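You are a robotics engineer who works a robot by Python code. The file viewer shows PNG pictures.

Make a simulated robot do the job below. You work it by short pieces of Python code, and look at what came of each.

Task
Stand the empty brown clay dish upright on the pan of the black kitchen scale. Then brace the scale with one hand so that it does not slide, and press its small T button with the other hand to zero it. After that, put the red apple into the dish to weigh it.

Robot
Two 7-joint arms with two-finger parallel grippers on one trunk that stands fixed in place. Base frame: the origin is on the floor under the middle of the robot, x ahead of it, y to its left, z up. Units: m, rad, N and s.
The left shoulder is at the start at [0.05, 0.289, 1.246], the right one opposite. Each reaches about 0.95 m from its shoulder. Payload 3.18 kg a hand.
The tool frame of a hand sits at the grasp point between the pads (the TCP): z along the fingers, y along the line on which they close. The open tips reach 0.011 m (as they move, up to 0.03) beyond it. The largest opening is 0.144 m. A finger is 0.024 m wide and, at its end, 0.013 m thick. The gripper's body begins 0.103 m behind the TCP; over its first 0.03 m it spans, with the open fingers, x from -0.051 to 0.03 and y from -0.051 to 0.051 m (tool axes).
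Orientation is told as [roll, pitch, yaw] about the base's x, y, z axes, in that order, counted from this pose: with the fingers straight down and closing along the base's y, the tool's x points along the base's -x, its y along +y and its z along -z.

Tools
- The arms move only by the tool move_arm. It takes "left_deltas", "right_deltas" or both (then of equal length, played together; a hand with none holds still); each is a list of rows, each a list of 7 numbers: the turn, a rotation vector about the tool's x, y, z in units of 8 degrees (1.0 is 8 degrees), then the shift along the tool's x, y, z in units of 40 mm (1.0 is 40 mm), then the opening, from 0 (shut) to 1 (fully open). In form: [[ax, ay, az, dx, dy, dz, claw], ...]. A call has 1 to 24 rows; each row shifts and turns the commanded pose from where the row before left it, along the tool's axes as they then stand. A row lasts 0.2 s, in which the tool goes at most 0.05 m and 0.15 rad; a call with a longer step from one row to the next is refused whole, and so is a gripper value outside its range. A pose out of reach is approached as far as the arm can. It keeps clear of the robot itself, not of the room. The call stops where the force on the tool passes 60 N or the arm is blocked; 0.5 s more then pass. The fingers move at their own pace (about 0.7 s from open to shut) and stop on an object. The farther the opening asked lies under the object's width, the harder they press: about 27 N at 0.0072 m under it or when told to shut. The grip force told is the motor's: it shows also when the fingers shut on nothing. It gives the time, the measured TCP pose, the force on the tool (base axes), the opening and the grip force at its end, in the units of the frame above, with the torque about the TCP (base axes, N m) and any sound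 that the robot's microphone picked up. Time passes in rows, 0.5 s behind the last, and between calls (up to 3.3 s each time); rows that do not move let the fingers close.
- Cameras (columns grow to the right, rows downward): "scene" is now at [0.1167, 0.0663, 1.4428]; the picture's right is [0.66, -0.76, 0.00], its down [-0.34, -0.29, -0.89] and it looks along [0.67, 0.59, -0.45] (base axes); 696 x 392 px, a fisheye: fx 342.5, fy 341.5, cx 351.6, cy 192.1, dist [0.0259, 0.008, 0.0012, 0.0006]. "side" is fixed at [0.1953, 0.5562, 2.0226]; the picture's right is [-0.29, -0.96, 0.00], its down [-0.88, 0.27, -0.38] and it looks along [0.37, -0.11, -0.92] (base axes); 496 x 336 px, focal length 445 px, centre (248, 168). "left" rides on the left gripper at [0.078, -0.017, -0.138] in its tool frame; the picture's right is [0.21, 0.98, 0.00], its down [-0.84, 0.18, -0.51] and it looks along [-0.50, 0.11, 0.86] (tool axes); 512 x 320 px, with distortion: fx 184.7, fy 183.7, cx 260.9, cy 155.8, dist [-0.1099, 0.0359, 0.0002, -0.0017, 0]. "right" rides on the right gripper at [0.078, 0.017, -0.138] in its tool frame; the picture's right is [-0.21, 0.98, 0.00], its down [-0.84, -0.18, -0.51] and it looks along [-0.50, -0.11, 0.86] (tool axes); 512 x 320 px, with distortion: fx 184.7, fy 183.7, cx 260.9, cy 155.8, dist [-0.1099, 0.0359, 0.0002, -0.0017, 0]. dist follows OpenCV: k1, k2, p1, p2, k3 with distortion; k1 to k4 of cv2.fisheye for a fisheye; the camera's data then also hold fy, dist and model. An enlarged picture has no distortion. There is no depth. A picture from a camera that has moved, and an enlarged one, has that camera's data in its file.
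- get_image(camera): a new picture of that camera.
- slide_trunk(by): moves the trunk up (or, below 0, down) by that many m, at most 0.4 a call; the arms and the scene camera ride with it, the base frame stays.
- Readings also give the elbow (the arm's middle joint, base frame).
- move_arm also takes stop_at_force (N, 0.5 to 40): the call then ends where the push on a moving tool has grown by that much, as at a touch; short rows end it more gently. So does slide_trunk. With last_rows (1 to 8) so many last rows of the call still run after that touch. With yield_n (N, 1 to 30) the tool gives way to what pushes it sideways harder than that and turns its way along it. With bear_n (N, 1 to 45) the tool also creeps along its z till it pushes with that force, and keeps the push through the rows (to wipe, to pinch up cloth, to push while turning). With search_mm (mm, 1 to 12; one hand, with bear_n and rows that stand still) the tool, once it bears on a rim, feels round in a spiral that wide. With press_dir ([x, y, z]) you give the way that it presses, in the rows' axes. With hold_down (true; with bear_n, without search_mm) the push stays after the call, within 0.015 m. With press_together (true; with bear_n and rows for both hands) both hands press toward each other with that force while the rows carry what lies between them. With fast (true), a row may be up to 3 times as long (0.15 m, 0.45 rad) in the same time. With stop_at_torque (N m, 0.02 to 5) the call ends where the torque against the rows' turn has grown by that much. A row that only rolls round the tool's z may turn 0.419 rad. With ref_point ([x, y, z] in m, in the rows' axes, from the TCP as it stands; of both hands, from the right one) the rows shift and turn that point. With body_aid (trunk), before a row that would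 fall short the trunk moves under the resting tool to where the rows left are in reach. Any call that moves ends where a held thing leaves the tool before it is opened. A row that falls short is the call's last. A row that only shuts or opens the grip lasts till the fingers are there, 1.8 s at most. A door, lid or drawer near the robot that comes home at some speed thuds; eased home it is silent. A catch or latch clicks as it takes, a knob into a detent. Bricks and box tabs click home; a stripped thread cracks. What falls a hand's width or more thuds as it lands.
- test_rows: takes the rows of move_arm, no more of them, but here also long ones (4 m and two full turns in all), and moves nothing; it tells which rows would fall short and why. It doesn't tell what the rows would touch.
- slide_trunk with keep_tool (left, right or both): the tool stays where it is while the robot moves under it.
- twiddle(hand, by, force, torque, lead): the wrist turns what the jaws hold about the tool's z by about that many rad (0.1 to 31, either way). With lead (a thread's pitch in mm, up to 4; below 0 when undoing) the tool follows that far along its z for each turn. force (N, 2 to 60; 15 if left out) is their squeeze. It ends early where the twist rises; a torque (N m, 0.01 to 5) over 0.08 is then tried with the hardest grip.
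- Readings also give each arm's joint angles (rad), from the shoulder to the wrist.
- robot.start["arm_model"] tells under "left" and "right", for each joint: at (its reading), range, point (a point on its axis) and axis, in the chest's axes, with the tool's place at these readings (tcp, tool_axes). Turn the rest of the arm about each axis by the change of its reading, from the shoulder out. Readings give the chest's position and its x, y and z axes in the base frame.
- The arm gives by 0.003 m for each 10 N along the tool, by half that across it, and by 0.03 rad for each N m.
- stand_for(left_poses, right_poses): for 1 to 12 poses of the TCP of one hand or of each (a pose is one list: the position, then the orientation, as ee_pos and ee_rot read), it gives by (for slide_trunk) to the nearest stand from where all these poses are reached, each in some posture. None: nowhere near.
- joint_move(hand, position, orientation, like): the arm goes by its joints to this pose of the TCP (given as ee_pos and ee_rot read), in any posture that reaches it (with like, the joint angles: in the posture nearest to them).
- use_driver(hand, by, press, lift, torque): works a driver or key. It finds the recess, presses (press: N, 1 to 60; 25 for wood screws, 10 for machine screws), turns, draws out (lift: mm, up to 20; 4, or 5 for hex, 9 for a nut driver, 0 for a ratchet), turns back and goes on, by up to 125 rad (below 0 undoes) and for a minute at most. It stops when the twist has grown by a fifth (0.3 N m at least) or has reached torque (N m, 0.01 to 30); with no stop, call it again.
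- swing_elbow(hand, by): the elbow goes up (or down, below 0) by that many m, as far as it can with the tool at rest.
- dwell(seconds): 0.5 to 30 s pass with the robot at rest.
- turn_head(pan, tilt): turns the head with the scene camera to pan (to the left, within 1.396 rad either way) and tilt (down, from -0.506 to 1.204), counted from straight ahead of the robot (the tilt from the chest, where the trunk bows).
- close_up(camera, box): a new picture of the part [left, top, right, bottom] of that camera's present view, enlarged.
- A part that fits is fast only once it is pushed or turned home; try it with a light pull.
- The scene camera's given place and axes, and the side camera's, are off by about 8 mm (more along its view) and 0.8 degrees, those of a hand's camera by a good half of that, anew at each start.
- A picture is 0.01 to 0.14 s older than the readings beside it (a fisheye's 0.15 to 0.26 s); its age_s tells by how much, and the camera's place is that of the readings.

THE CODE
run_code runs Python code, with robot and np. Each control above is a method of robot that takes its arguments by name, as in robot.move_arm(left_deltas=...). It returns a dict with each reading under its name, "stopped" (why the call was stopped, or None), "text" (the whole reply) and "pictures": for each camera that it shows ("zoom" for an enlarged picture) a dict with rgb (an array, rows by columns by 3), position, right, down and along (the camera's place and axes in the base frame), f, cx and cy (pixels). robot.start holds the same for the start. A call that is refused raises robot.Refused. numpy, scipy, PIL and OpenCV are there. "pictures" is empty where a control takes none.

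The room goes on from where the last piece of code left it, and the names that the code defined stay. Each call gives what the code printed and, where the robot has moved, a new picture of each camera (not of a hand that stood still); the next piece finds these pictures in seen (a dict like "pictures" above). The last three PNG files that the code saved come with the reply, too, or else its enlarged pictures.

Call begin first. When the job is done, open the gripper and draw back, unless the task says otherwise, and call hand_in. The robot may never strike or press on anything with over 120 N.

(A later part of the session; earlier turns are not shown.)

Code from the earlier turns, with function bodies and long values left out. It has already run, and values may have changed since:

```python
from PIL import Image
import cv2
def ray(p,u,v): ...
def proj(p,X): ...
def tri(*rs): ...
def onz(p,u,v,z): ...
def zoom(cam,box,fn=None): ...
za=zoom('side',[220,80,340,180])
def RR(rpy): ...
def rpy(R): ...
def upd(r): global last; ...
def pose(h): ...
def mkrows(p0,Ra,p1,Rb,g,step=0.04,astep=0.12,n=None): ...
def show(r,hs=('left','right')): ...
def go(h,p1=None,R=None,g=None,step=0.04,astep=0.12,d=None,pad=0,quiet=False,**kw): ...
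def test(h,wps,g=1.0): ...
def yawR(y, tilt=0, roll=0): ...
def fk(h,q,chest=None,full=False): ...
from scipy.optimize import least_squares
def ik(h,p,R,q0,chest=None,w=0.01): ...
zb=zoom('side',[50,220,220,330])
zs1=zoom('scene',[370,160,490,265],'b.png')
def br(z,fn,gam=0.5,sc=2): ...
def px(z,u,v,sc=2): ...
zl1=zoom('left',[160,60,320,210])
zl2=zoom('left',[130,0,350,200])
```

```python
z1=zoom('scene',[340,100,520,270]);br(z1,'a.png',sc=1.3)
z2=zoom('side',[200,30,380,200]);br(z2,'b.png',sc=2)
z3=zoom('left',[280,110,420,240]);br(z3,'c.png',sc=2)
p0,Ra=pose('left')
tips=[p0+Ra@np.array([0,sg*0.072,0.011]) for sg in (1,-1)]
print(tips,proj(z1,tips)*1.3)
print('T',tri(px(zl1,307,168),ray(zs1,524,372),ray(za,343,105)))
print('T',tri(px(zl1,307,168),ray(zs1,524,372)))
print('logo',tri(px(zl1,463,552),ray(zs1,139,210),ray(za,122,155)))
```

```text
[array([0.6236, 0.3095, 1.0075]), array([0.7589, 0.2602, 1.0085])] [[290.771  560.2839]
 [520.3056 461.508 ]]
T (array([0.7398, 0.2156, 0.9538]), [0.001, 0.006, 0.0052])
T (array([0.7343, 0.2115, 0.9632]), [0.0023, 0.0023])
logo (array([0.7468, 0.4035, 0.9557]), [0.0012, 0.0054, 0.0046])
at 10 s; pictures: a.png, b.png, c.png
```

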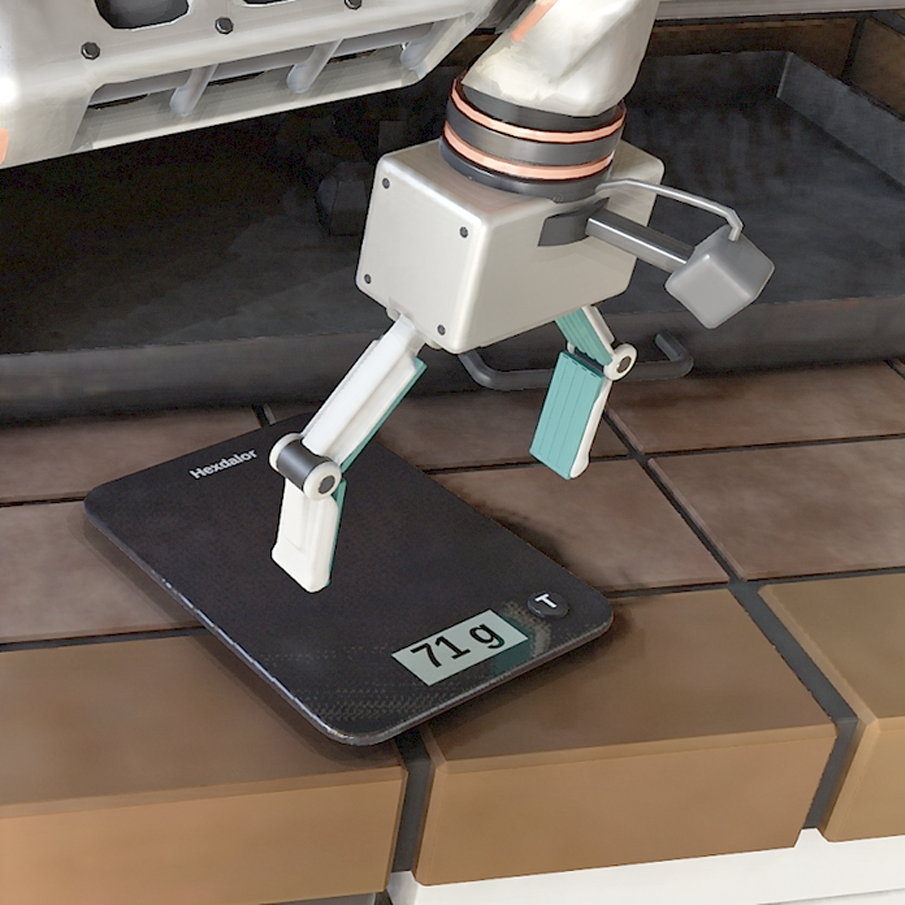

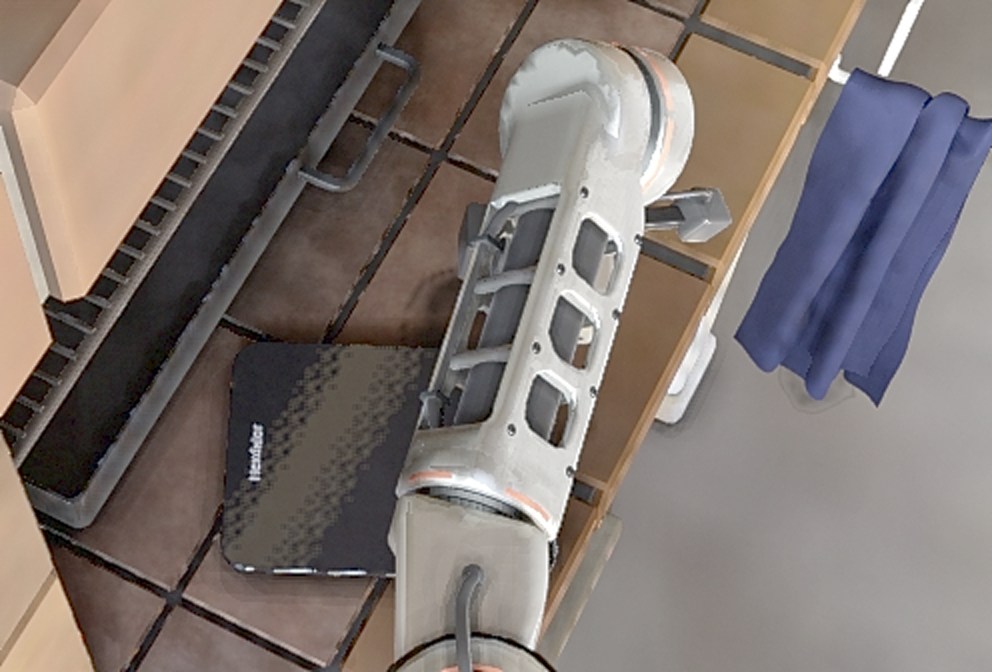

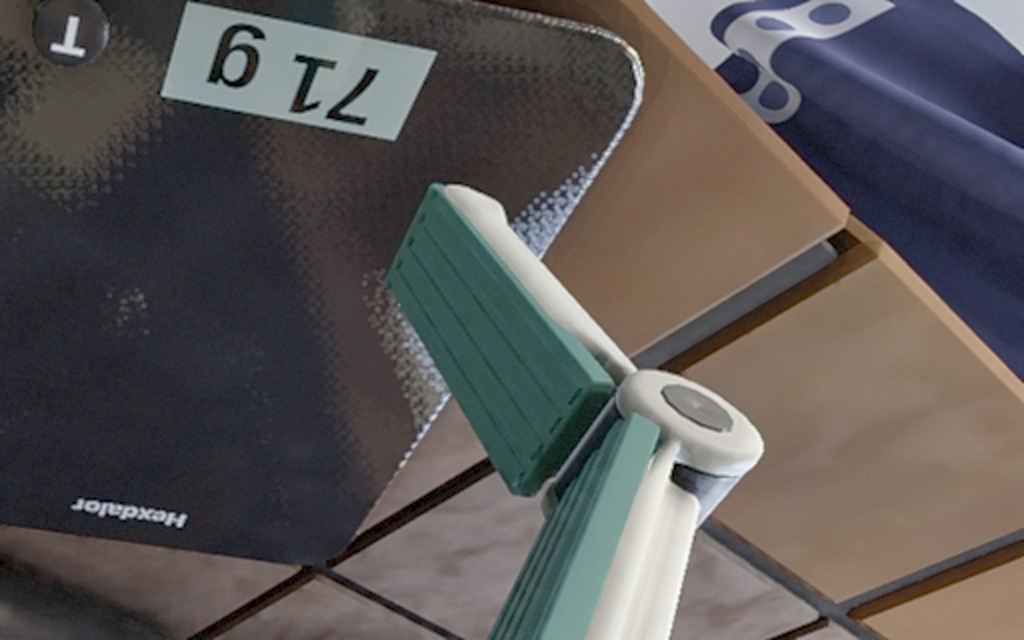

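```python
r=upd(robot.dwell(seconds=2));show(r)
z4=zoom('scene',[340,100,520,270]);br(z4,'a.png',sc=1.3)
z5=zoom('left',[160,20,400,240]);br(z5,'b.png',sc=2)
```

```text
left t 12.2 p [0.6909 0.2838 1.0185] rot [-0.009 -0.09   1.221] F [-0.4, 1.2, -1.1] T [-0.02, 0.02, 0.01] w 0.1439 gf 0.0 elb [0.386, 0.4292, 1.2447] q [1.573, 0.48, -1.484, 1.091, -2.388, 2.044, -2.004]
right t 12.2 p [ 0.4193 -0.1507  1.1997] rot [-0.001  0.     0.001] F [-0.4, -1.1, 0.2] T [0.0, -0.03, 0.02] w 0.1437 gf 0.1 elb [0.3206, -0.4682, 1.4081] q [2.136, 0.607, -1.628, 1.95, -1.716, 2.019, -2.466]
at 12 s; pictures: scene, side, a.png, b.png
```

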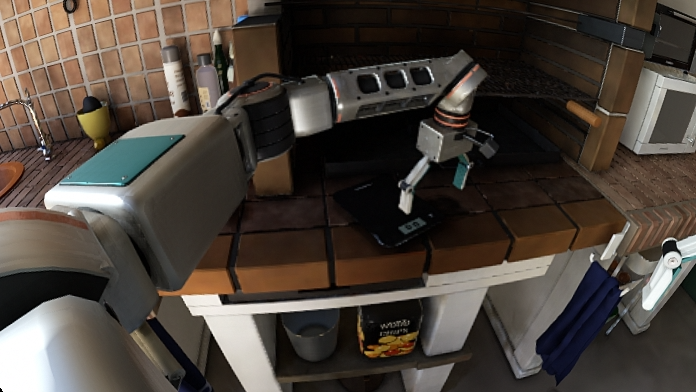

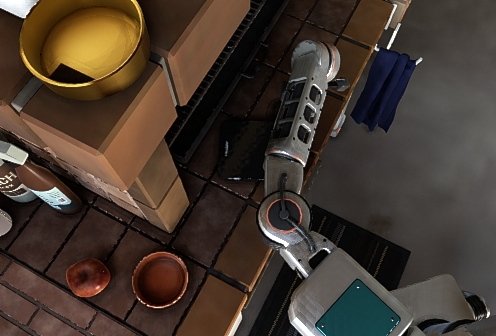

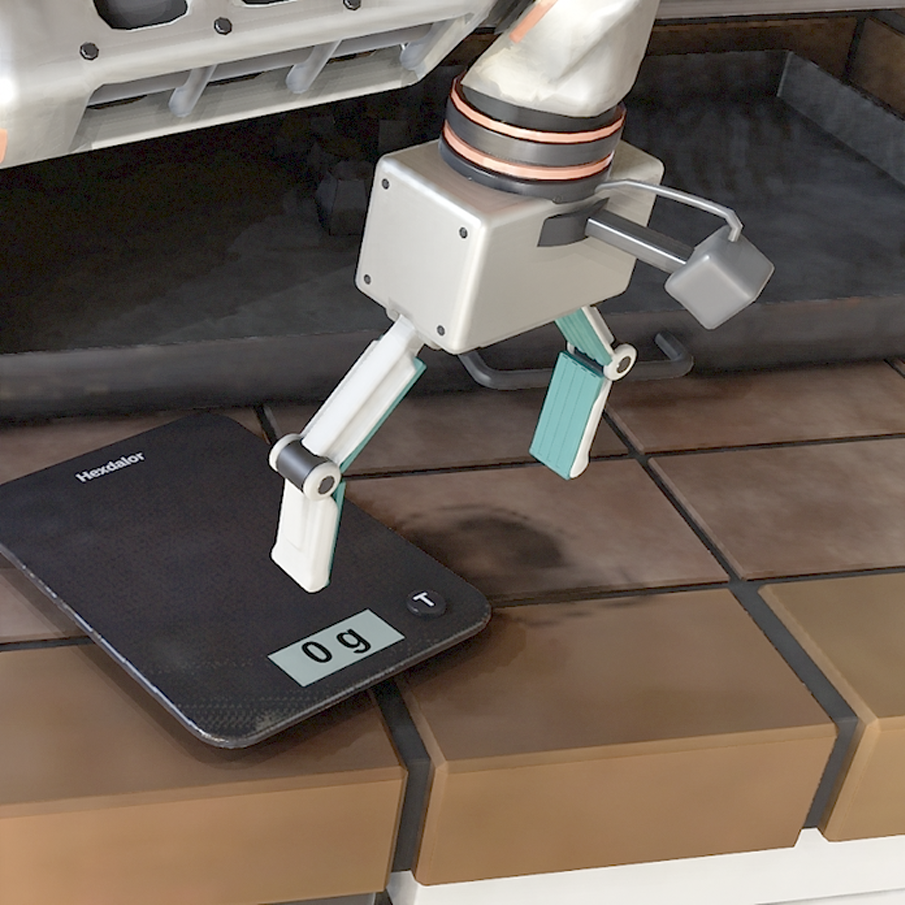

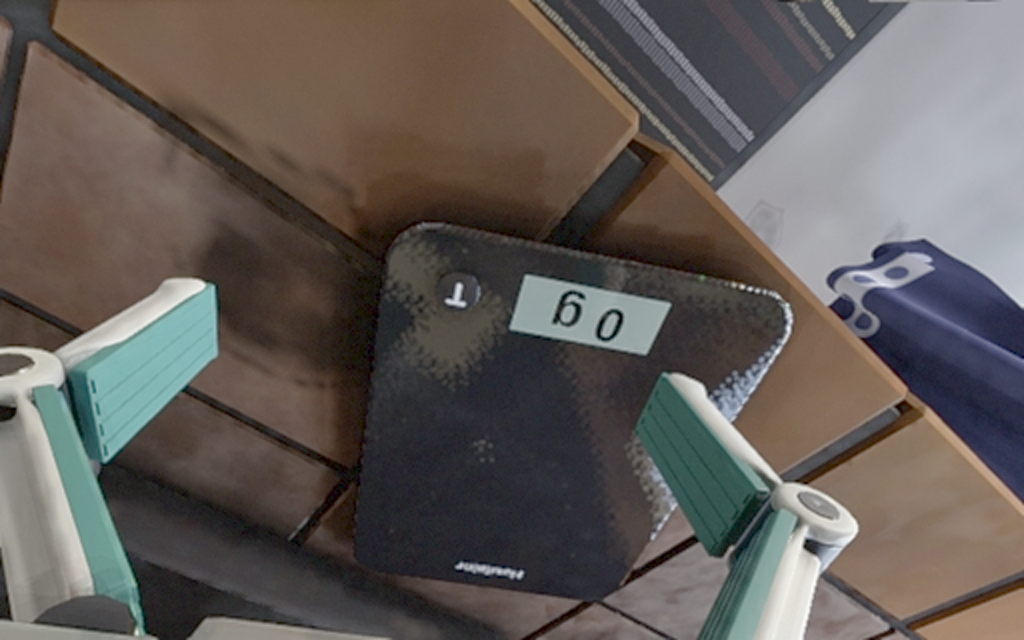

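```python
go('left',[0.62,0.30,1.07],yawR(70,5))
r=upd(robot.dwell(seconds=2))
z6=zoom('left',[160,40,360,230]);br(z6,'a.png',sc=2)
z7=zoom('scene',[325,160,455,265]);br(z7,'b.png',sc=1)
print('T',tri(px(z5,458,293),px(z4,426,602,1.3)))
print('logo',tri(px(z5,490,570),px(z4,111,467,1.3)))
```

```text
left t 13.4 p [0.6207 0.2968 1.0718] rot [ 0.002 -0.089  1.222] F [0.5, -0.5, -0.7] T [0.01, -0.02, -0.03] w 0.1439 gf 0.0 elb [0.3553, 0.4894, 1.2761] q [1.67, 0.661, -1.499, 1.433, -2.356, 2.176, -1.918]
  >> left joints allow a turn about the tool's z of: [1.222, -5.236]
T (array([0.6899, 0.2717, 0.962 ]), [0.0022, 0.0022])
logo (array([0.6948, 0.4576, 0.9617]), [0.0012, 0.0012])
at 15 s; pictures: scene, left, side, a.png, b.png
```

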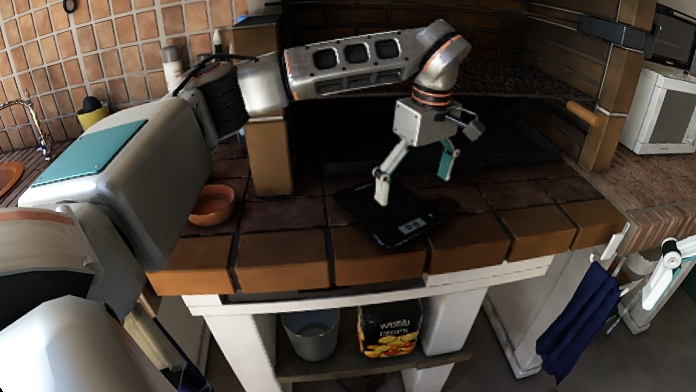

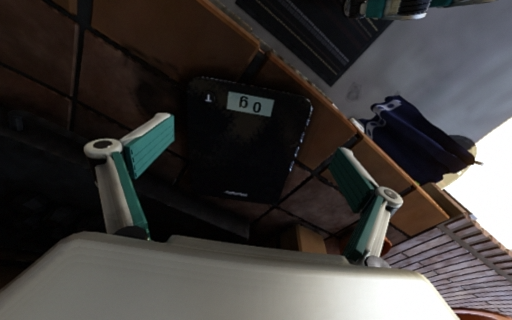

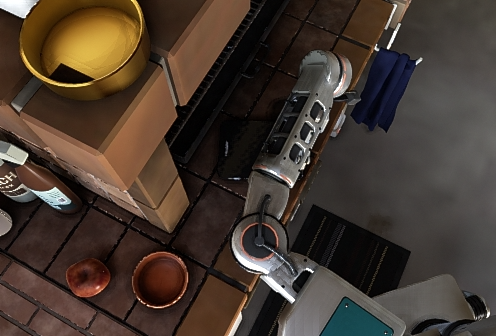

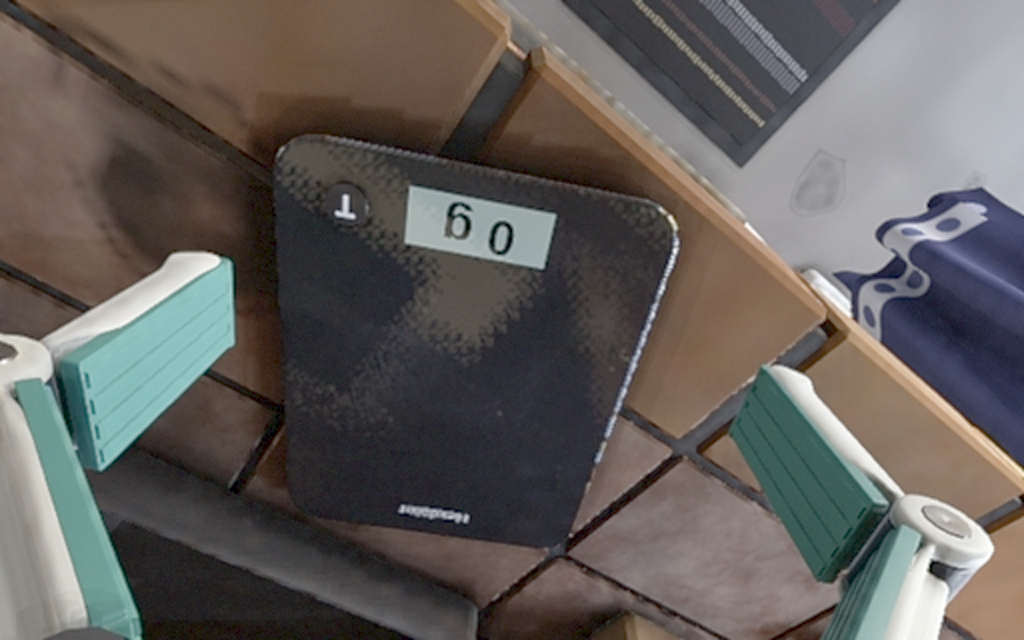

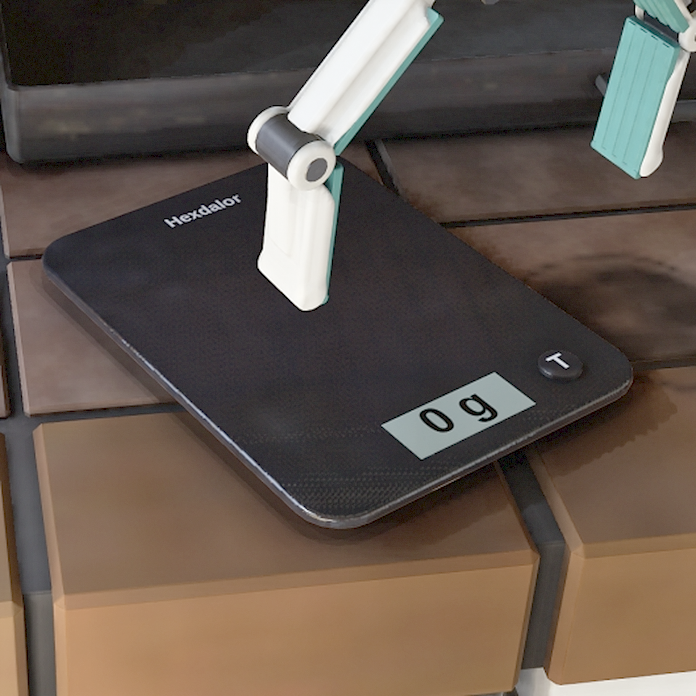

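```python
print('T',tri(px(z5,458,293),px(z6,346,205),ray(z7,558,362)),tri(px(z5,458,293),px(z6,346,205)))
print('logo',tri(px(z5,490,570),px(z6,434,514),ray(z7,202,211)),tri(px(z5,490,570),px(z6,434,514)))
for a,b,c in [((525,275),(409,185),(494,372)),((671,303),(557,213),(382,424)),((648,355),(544,269),(421,459)),((510,329),(405,244),(535,404))]:
    print(tri(px(z5,*a),px(z6,*b)))
def pz(z,u,v,zz,sc=2):
    o,d=px(z,u,v,sc);return o+d*(zz-o[2])/d[2]
for n,uv in dict(f1=(340,138),f2=(630,196),l1=(672,260),l2=(580,505),b1=(530,545),b2=(330,519),r1=(288,470),r2=(275,200)).items(): print(n,pz(z6,*uv,0.96))
test('left',[([0.42,0.42,1.10],yawR(55)),([0.37,0.66,1.09],yawR(48))])
go('left',[0.42,0.42,1.10],yawR(55))
go('left',[0.37,0.66,1.09],yawR(48))
robot.dwell(seconds=0.5)
zd1=zoom('left',[170,80,370,260]);br(zd1,'a.png',0.7)
zs2=zoom('side',[200,100,340,200]);br(zs2,'b.png',0.6)
```

```text
T (array([0.6902, 0.2722, 0.9621]), [0.0017, 0.0005, 0.0017]) (array([0.6892, 0.2712, 0.9675]), [0.0005, 0.0005])
logo (array([0.6951, 0.4586, 0.961 ]), [0.0011, 0.0002, 0.0011]) (array([0.6947, 0.4563, 0.9636]), [0.0004, 0.0004])
(array([0.6624, 0.2676, 0.9659]), [0.0008, 0.0008])
(array([0.6051, 0.2873, 0.9647]), [0.0009, 0.0009])
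(array([0.6129, 0.3097, 0.9668]), [0.0006, 0.0006])
(array([0.6701, 0.2911, 0.9651]), [0.0004, 0.0004])
f1 [0.6858 0.2472 0.96  ]
f2 [0.5743 0.285  0.96  ]
l1 [0.5568 0.3154 0.96  ]
l2 [0.608  0.4627 0.96  ]
b1 [0.6418 0.4945 0.96  ]
b2 [0.7596 0.4559 0.96  ]
r1 [0.7704 0.4138 0.96  ]
r2 [0.7203 0.2668 0.96  ]
6 every row is in reach
left t 17.3 p [0.4201 0.4224 1.0996] rot [ 0.001 -0.001  0.964] F [0.5, -0.6, 0.2] T [0.03, -0.01, -0.03] w 0.1439 gf 0.1 elb [0.169, 0.6309, 1.2648] q [1.686, 1.316, -1.389, 2.087, -2.224, 2.276, -2.208]
  >> left joints allow a turn about the tool's z of: [0.873, -5.585]
left t 20.2 p [0.3695 0.6558 1.086 ] rot [-0.005  0.001  0.842] F [0.6, -0.2, 0.4] T [0.02, -0.04, 0.0] w 0.1439 gf 0.0 elb [0.0415, 0.6511, 1.2642] q [1.372, 1.684, -1.155, 1.758, -2.297, 2.224, -3.007]
  >> left joints allow a turn about the tool's z of: [0.0, -6.109]
at 21 s; pictures: scene, left, side, a.png, b.png
```

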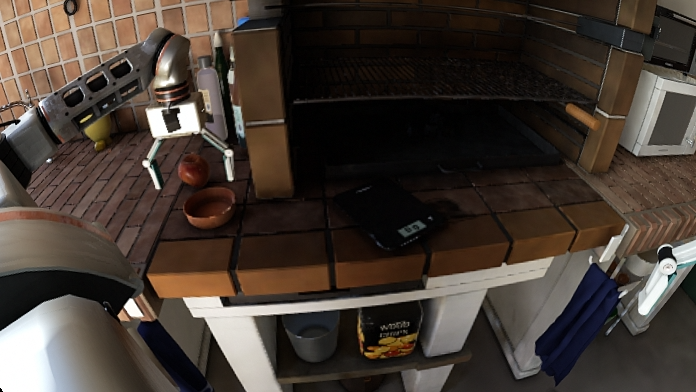

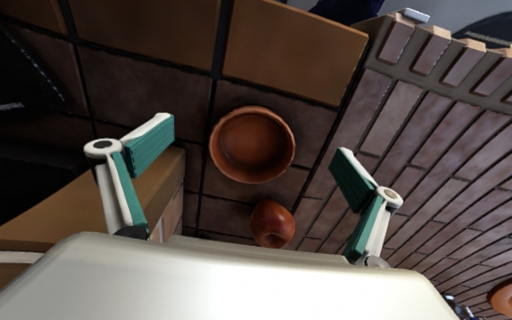

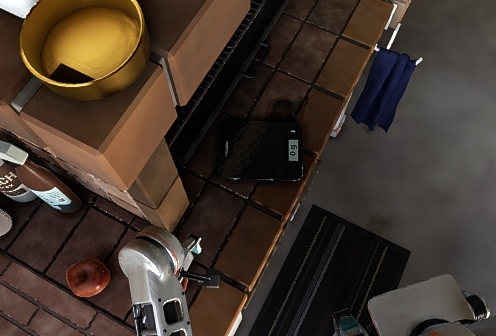

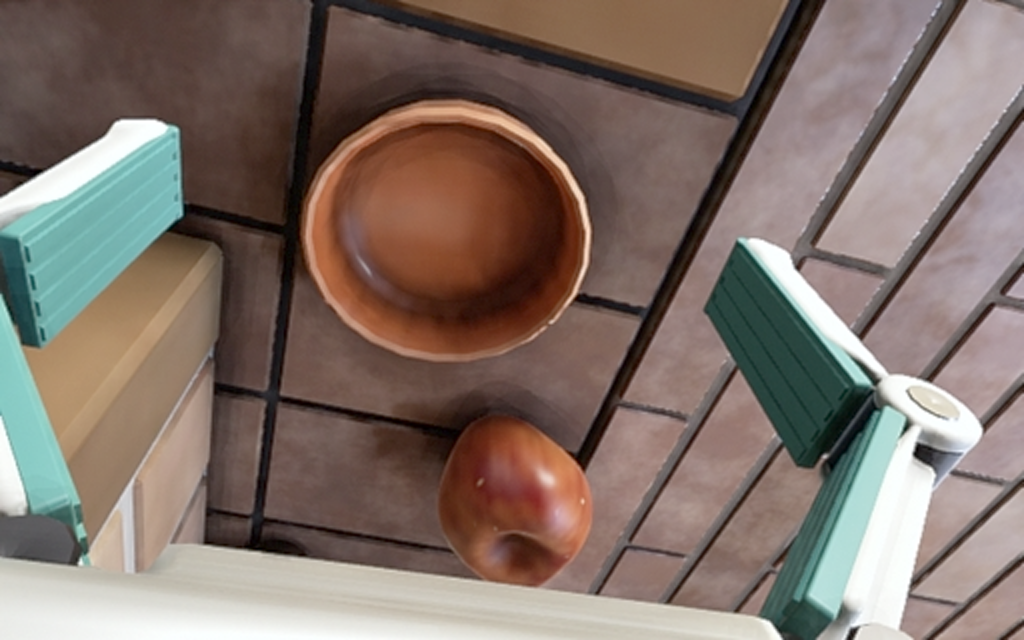

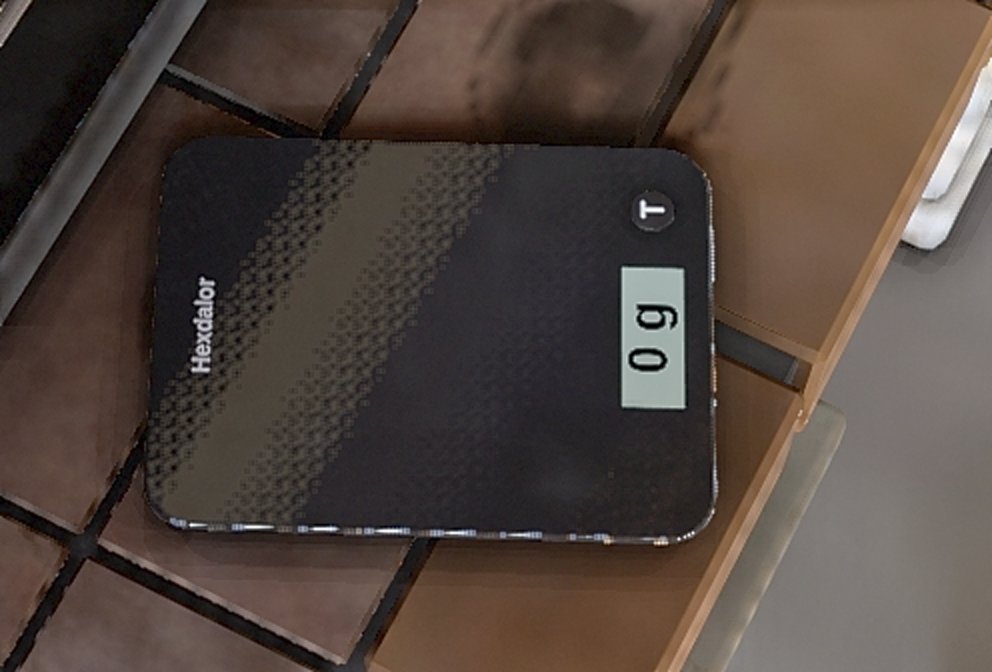

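```python
go('left',[0.39,0.69,1.04],yawR(56))
upd(robot.dwell(seconds=0.5))
zd2=zoom('left',[150,50,390,260]);br(zd2,'a.png',0.7)
zd3=zoom('scene',[160,140,260,240]);br(zd3,'b.png',0.7,1)
```

```text
left t 21.6 p [0.3894 0.6905 1.0429] rot [0.001 0.    0.973] F [0.7, -0.6, 0.0] T [0.01, 0.02, 0.02] w 0.1439 gf 0.0 elb [0.0567, 0.6577, 1.2599] q [1.325, 1.637, -1.225, 1.616, -2.243, 2.056, -2.878]
  >> left joints allow a turn about the tool's z of: [0.0, -5.76]
at 22 s; pictures: scene, left, side, a.png, b.png
```

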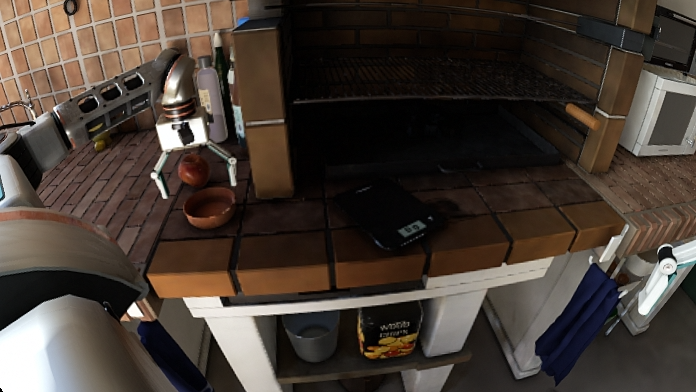

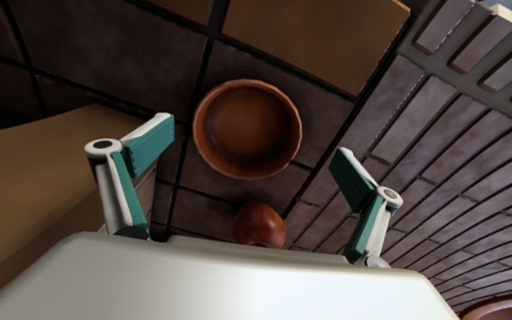

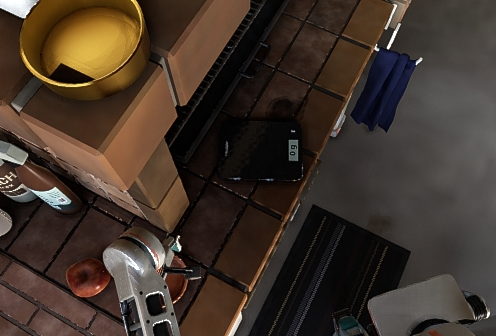

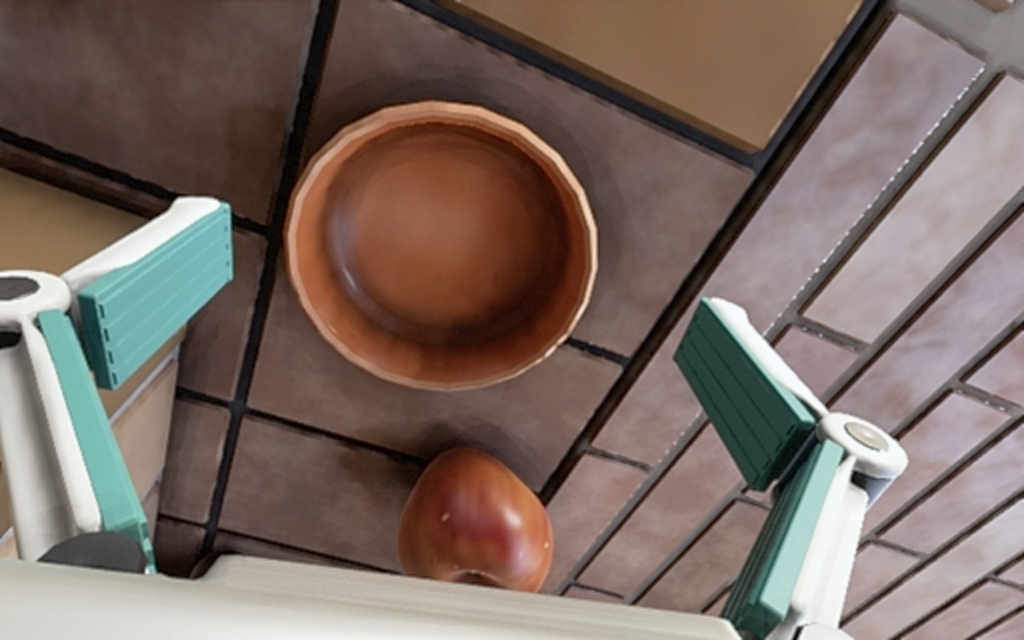

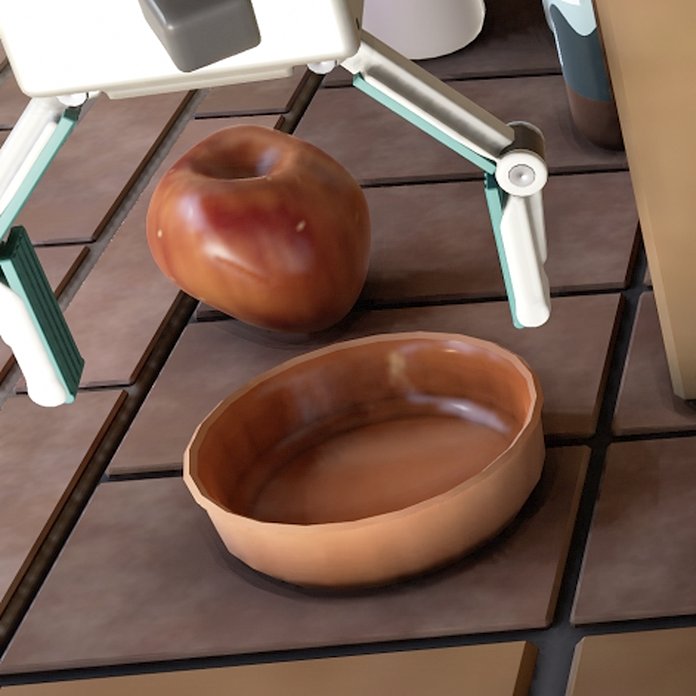

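```python
r1=[(304,232),(308,268),(330,306),(362,336),(410,357),(460,362),(505,352),(548,328),(578,290),(591,240),(581,192),(552,149),(512,118),(420,106),(345,145),(318,185)]
r2=[(287,240),(291,275),(312,322),(350,362),(400,385),(450,391),(500,382),(545,357),(582,315),(598,265),(593,212),(565,163),(520,124),(435,101),(345,126),(303,175)]
r3=[(184,470),(197,428),(240,385),(320,347),(420,331),(490,343),(530,370),(543,400)]
def fitc(sets):
    def f(x):
        out=[]
        for z,pts,sc in sets:
            for u,v in pts:
                q=pz(z,u,v,x[2],sc);out.append(np.hypot(q[0]-x[0],q[1]-x[1])-x[3])
        return out
    o=least_squares(f,[0.4,0.7,0.97,0.065]);return o.x,np.abs(o.fun).mean()
print(fitc([(zd1,r1,2),(zd2,r2,2)]))
print(fitc([(zd1,r1,2),(zd2,r2,2),(zd3,r3,1)]))
# tile junctions
print(tri(px(zd1,291,232),px(zd2,275,232),ray(zd3,603,438)),tri(px(zd1,291,232),px(zd2,275,232)))
print(tri(px(zd1,737,108),px(zd2,757,161)))
print(tri(px(zd1,272,398),px(zd2,238,408),ray(zd3,634,290)),tri(px(zd1,272,398),px(zd2,238,408)))
print('apple',tri(px(zd1,515,500),px(zd2,475,530),ray(zd3,260,230),ray(zb,111,175)))
print('pillar',pz(zd1,220,250,0.94))
```

```text
(array([0.4092, 0.6929, 0.9868, 0.0631]), np.float64(0.0004899779629043079))
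(array([0.4084, 0.6938, 0.9857, 0.0633]), np.float64(0.0013031378806072423))
(array([0.4836, 0.6616, 0.948 ]), [0.0016, 0.0007, 0.002]) (array([0.4771, 0.6584, 0.962 ]), [0.0005, 0.0005])
(array([0.2708, 0.7128, 0.9498]), [0.0, 0.0])
(array([0.5645, 0.7438, 0.9474]), [0.0013, 0.0003, 0.0016]) (array([0.5809, 0.754 , 0.9296]), [0.0004, 0.0004])
apple (array([0.4607, 0.8594, 0.9822]), [0.0037, 0.0048, 0.0036, 0.0058])
pillar [0.5292 0.6538 0.94  ]
at 22 s; pictures: none, as the robot has not moved
```

```python
p0,Ra=pose('left')
for uv,y in [((230,203),-.072),((232,279),-.072),((703,298),.072),((674,358),.072)]:
    o,d=px(zd2,*uv);o=Ra.T@(o-p0);d=Ra.T@d
    print(o+d*(y-o[1])/d[1], o+d*(0.011-o[2])/d[2])
go('left',[0.409,0.693,1.012],yawR(56))
upd(robot.dwell(seconds=0.5));print(pose('left')[0])
zd4=zoom('left',[150,50,390,260]);br(zd4,'a.png',0.7)
zd5=zoom('scene',[160,140,260,240]);br(zd5,'b.png',0.7,1)
```

```text
[ 0.0233 -0.072  -0.0077] [ 0.0156 -0.0799  0.011 ]
[ 0.0017 -0.072  -0.0082] [-0.0095 -0.0801  0.011 ]
[0.0123 0.072  0.0181] [0.0152 0.0679 0.011 ]
[-0.0127  0.072   0.0181] [-0.0086  0.0679  0.011 ]
left t 22.9 p [0.4081 0.6943 1.0154] rot [0.004 0.007 0.981] F [0.0, -0.2, -0.1] T [0.01, 0.0, 0.0] w 0.1439 gf 0.1 elb [0.0745, 0.6554, 1.2526] q [1.292, 1.587, -1.255, 1.552, -2.213, 1.972, -2.843]
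  >> left joints allow a turn about the tool's z of: [0.175, -5.76]
[0.4079 0.6943 1.0154]
at 23 s; pictures: scene, left, side, a.png, b.png
```

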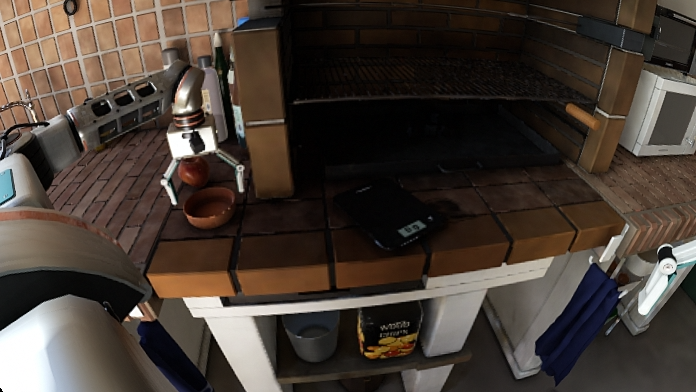

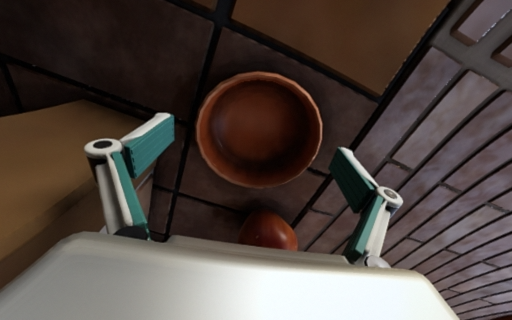

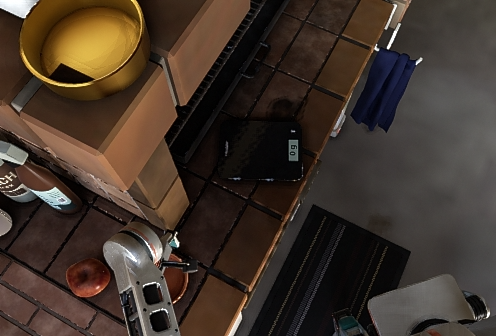

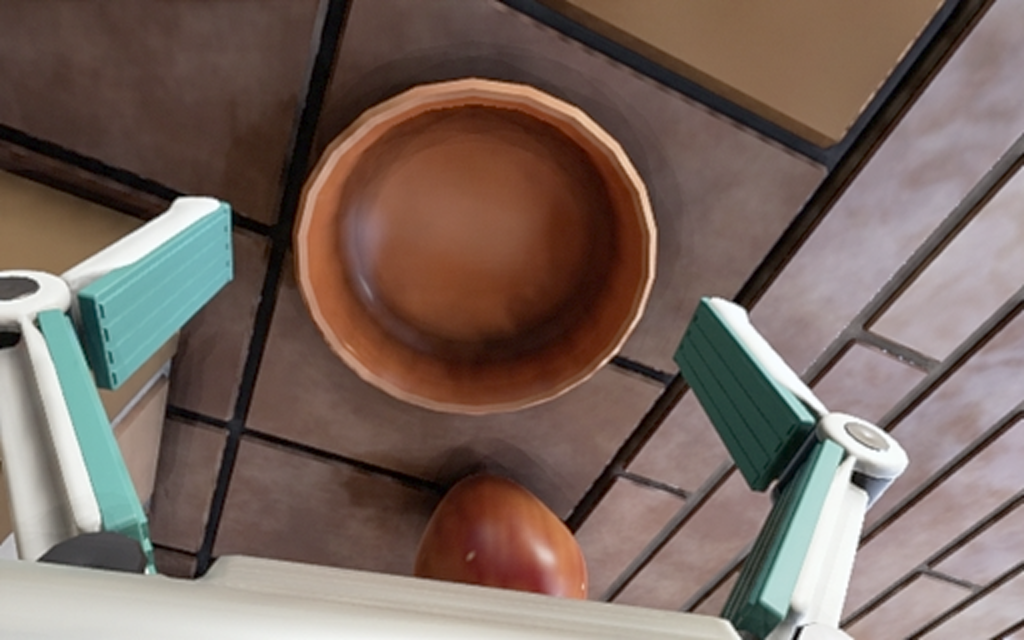

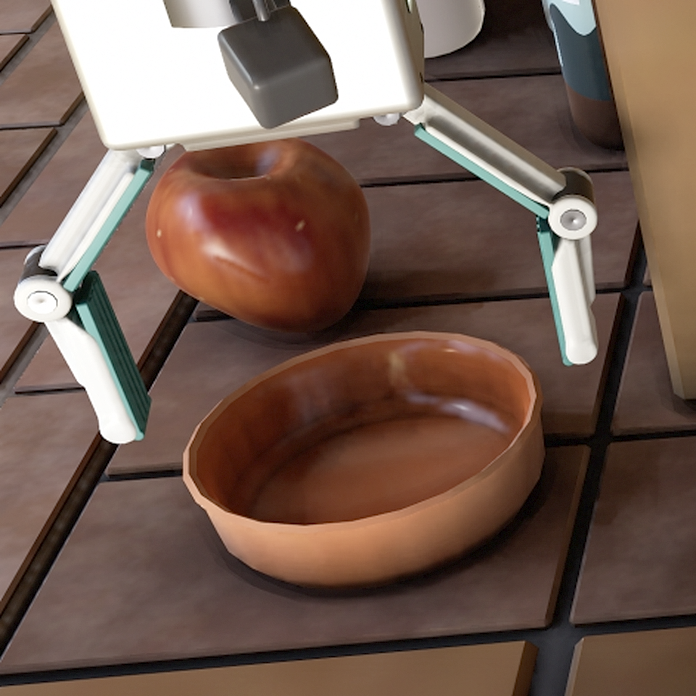

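```python
def corr(z,h='left',off=(-0.003,0.006,0.0)):
    # shift camera position by a tool-frame offset
    Ct={'left':np.array([[0.21,0.98,0],[-0.84,0.18,-0.51],[-0.5,0.11,0.86]]).T,'right':np.array([[-0.21,0.98,0],[-0.84,-0.18,-0.51],[-0.5,-0.11,0.86]]).T}[h]
    Cb=np.stack([z['right'],z['down'],z['along']],1)
    Rt=Cb@np.linalg.inv(Ct)
    w=dict(z);w['position']=np.array(z['position'])+Rt@np.array(off);return w
r4=[(297,245),(302,290),(327,340),(372,385),(425,408),(480,414),(535,404),(585,378),(628,332),(655,270),(652,210),(622,150),(570,104),(475,79),(380,103),(325,160)]
print(fitc([(corr(zd1),r1,2),(corr(zd2),r2,2),(corr(zd4),r4,2)]))
go('left',[0.4055,0.699,1.008],yawR(56))
go('left',[0.4055,0.699,0.976],yawR(56),step=0.008,stop_at_force=4)
upd(robot.dwell(seconds=0.5));print(pose('left')[0])
zd4=zoom('left',[150,50,390,260]);br(zd4,'a.png',0.7)
zd5=zoom('scene',[160,140,260,240]);br(zd5,'b.png',0.7,1)
```

```text
(array([0.4076, 0.7005, 0.983 , 0.0641]), np.float64(0.0006466937313764101))
left t 24.0 p [0.4067 0.6991 1.0068] rot [-0.008  0.     0.98 ] F [0.0, 0.1, -0.4] T [0.03, 0.03, 0.03] w 0.1439 gf 0.0 elb [0.0696, 0.6533, 1.2558] q [1.278, 1.602, -1.269, 1.555, -2.176, 1.915, -2.824]
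  >> left joints allow a turn about the tool's z of: [0.175, -5.76]
left t 25.6 p [0.4057 0.6986 0.9752] rot [ 0.002 -0.004  0.97 ] F [0.3, -0.5, -0.8] T [-0.02, 0.0, -0.01] w 0.1439 gf 0.1 elb [0.0718, 0.6525, 1.2488] q [1.232, 1.599, -1.307, 1.557, -2.131, 1.808, -2.777]
  >> left joints allow a turn about the tool's z of: [0.175, -5.76]
[0.4057 0.6986 0.9751]
at 26 s; pictures: scene, left, side, a.png, b.png
```

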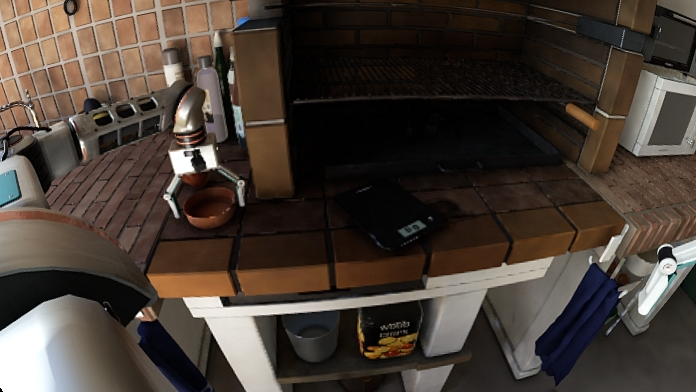

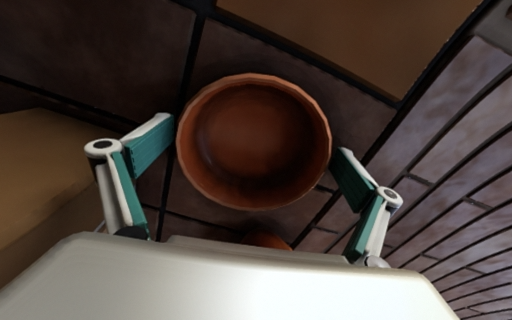

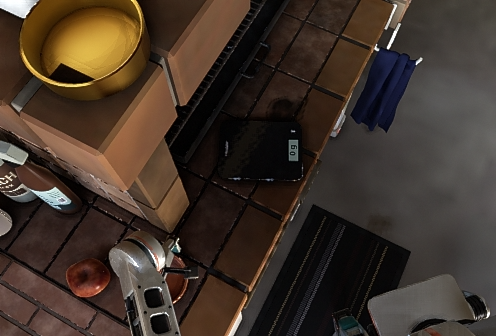

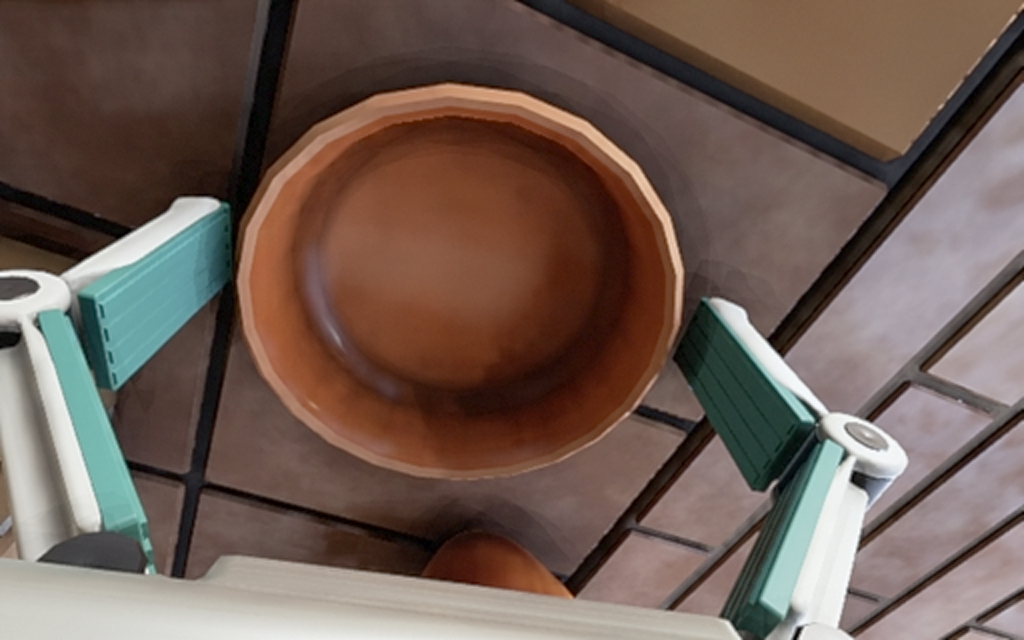

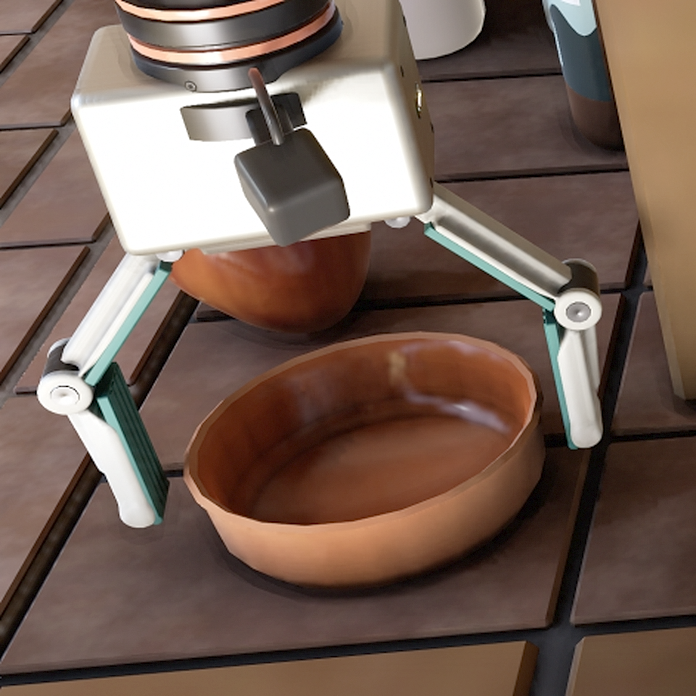

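```python
r5=[(237,285),(243,335),(275,400),(330,448),(400,475),(470,479),(540,466),(610,432),(660,372),(683,280),(665,205),(620,148),(550,100),(450,83),(345,107),(265,180)]
x,e=fitc([(corr(zd1),r1,2),(corr(zd2),r2,2),(corr(zd4),r5,2)]);print(x,e)
p0,Ra=pose('left');print(Ra.T@(x[:3]-p0))
go('left',[0.4068,0.7003,0.975],yawR(56),g=0.95)
go('left',g=0.90,pad=2)
go('left',g=0.82,pad=3)
```

```text
[0.4062 0.6991 0.9865 0.0631] 0.0006718715036300085
[-0.0007 -0.0001 -0.0114]
left t 26.9 p [0.4062 0.7007 0.9765] rot [0.005 0.004 0.978] F [0.2, 0.5, -0.5] T [0.0, 0.01, 0.0] w 0.1366 gf 0.0 elb [0.0735, 0.6535, 1.2509] q [1.232, 1.592, -1.304, 1.543, -2.133, 1.82, -2.782]
  >> left joints allow a turn about the tool's z of: [0.175, -5.76]
left t 27.9 p [0.4062 0.7008 0.9764] rot [0.005 0.004 0.978] F [0.3, -1.6, 0.2] T [0.05, 0.02, -0.01] w 0.1299 gf 0.1 elb [0.0735, 0.6535, 1.2509] q [1.232, 1.592, -1.304, 1.543, -2.133, 1.82, -2.782]
  >> left joints allow a turn about the tool's z of: [0.175, -5.76]
left t 29.3 p [0.4062 0.7006 0.9767] rot [0.005 0.004 0.978] F [-0.9, -0.4, 0.7] T [-0.01, -0.05, 0.03] w 0.1229 gf 12.5 elb [0.0735, 0.6535, 1.2509] q [1.232, 1.592, -1.304, 1.543, -2.133, 1.82, -2.782]
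  >> left joints allow a turn about the tool's z of: [0.175, -5.76]
at 29 s; pictures: scene, left, side
```

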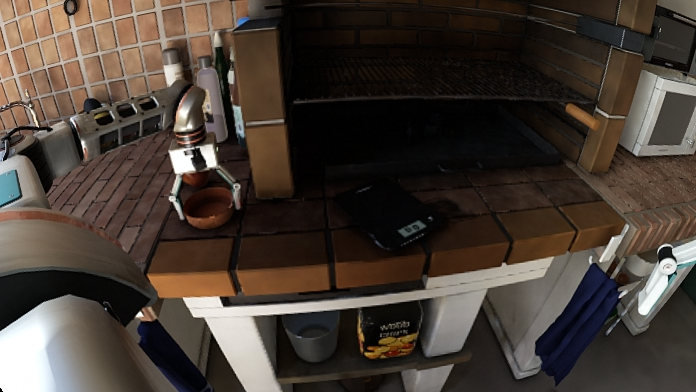

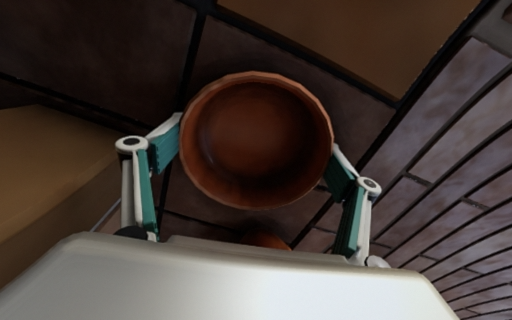

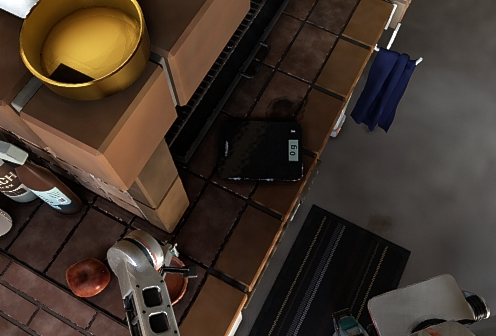

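```python
go('left',g=0.795,pad=2)
pick_z=pose('left')[0][2]
go('left',d=[0,0,0.025],step=0.008)
show(upd(robot.dwell(seconds=1)),['left'])
zd4=zoom('left',[150,50,390,260]);br(zd4,'a.png',0.7)
zd5=zoom('scene',[160,140,260,240]);br(zd5,'b.png',0.7,1)
```

```text
left t 30.3 p [0.4061 0.7006 0.9768] rot [0.005 0.004 0.978] F [-1.0, 0.1, 0.1] T [0.06, -0.08, 0.01] w 0.1229 gf 26.2 elb [0.0735, 0.6535, 1.2509] q [1.232, 1.592, -1.304, 1.543, -2.133, 1.82, -2.782]
  >> left joints allow a turn about the tool's z of: [0.175, -5.76]
left t 31.6 p [0.4069 0.6993 1.0011] rot [0.005 0.004 0.978] F [0.0, 0.7, -2.1] T [-0.01, -0.03, -0.04] w 0.1229 gf 26.4 elb [0.0731, 0.6536, 1.2522] q [1.255, 1.593, -1.26, 1.546, -2.178, 1.911, -2.826]
  >> left joints allow a turn about the tool's z of: [0.175, -5.76]
left t 32.6 p [0.4067 0.6994 1.001 ] rot [0.005 0.004 0.978] F [0.3, -0.1, -2.5] T [0.03, 0.03, 0.01] w 0.1229 gf 26.3 elb [0.0731, 0.6536, 1.2522] q [1.255, 1.593, -1.26, 1.546, -2.178, 1.913, -2.826]
at 33 s; pictures: scene, left, side, a.png, b.png
```

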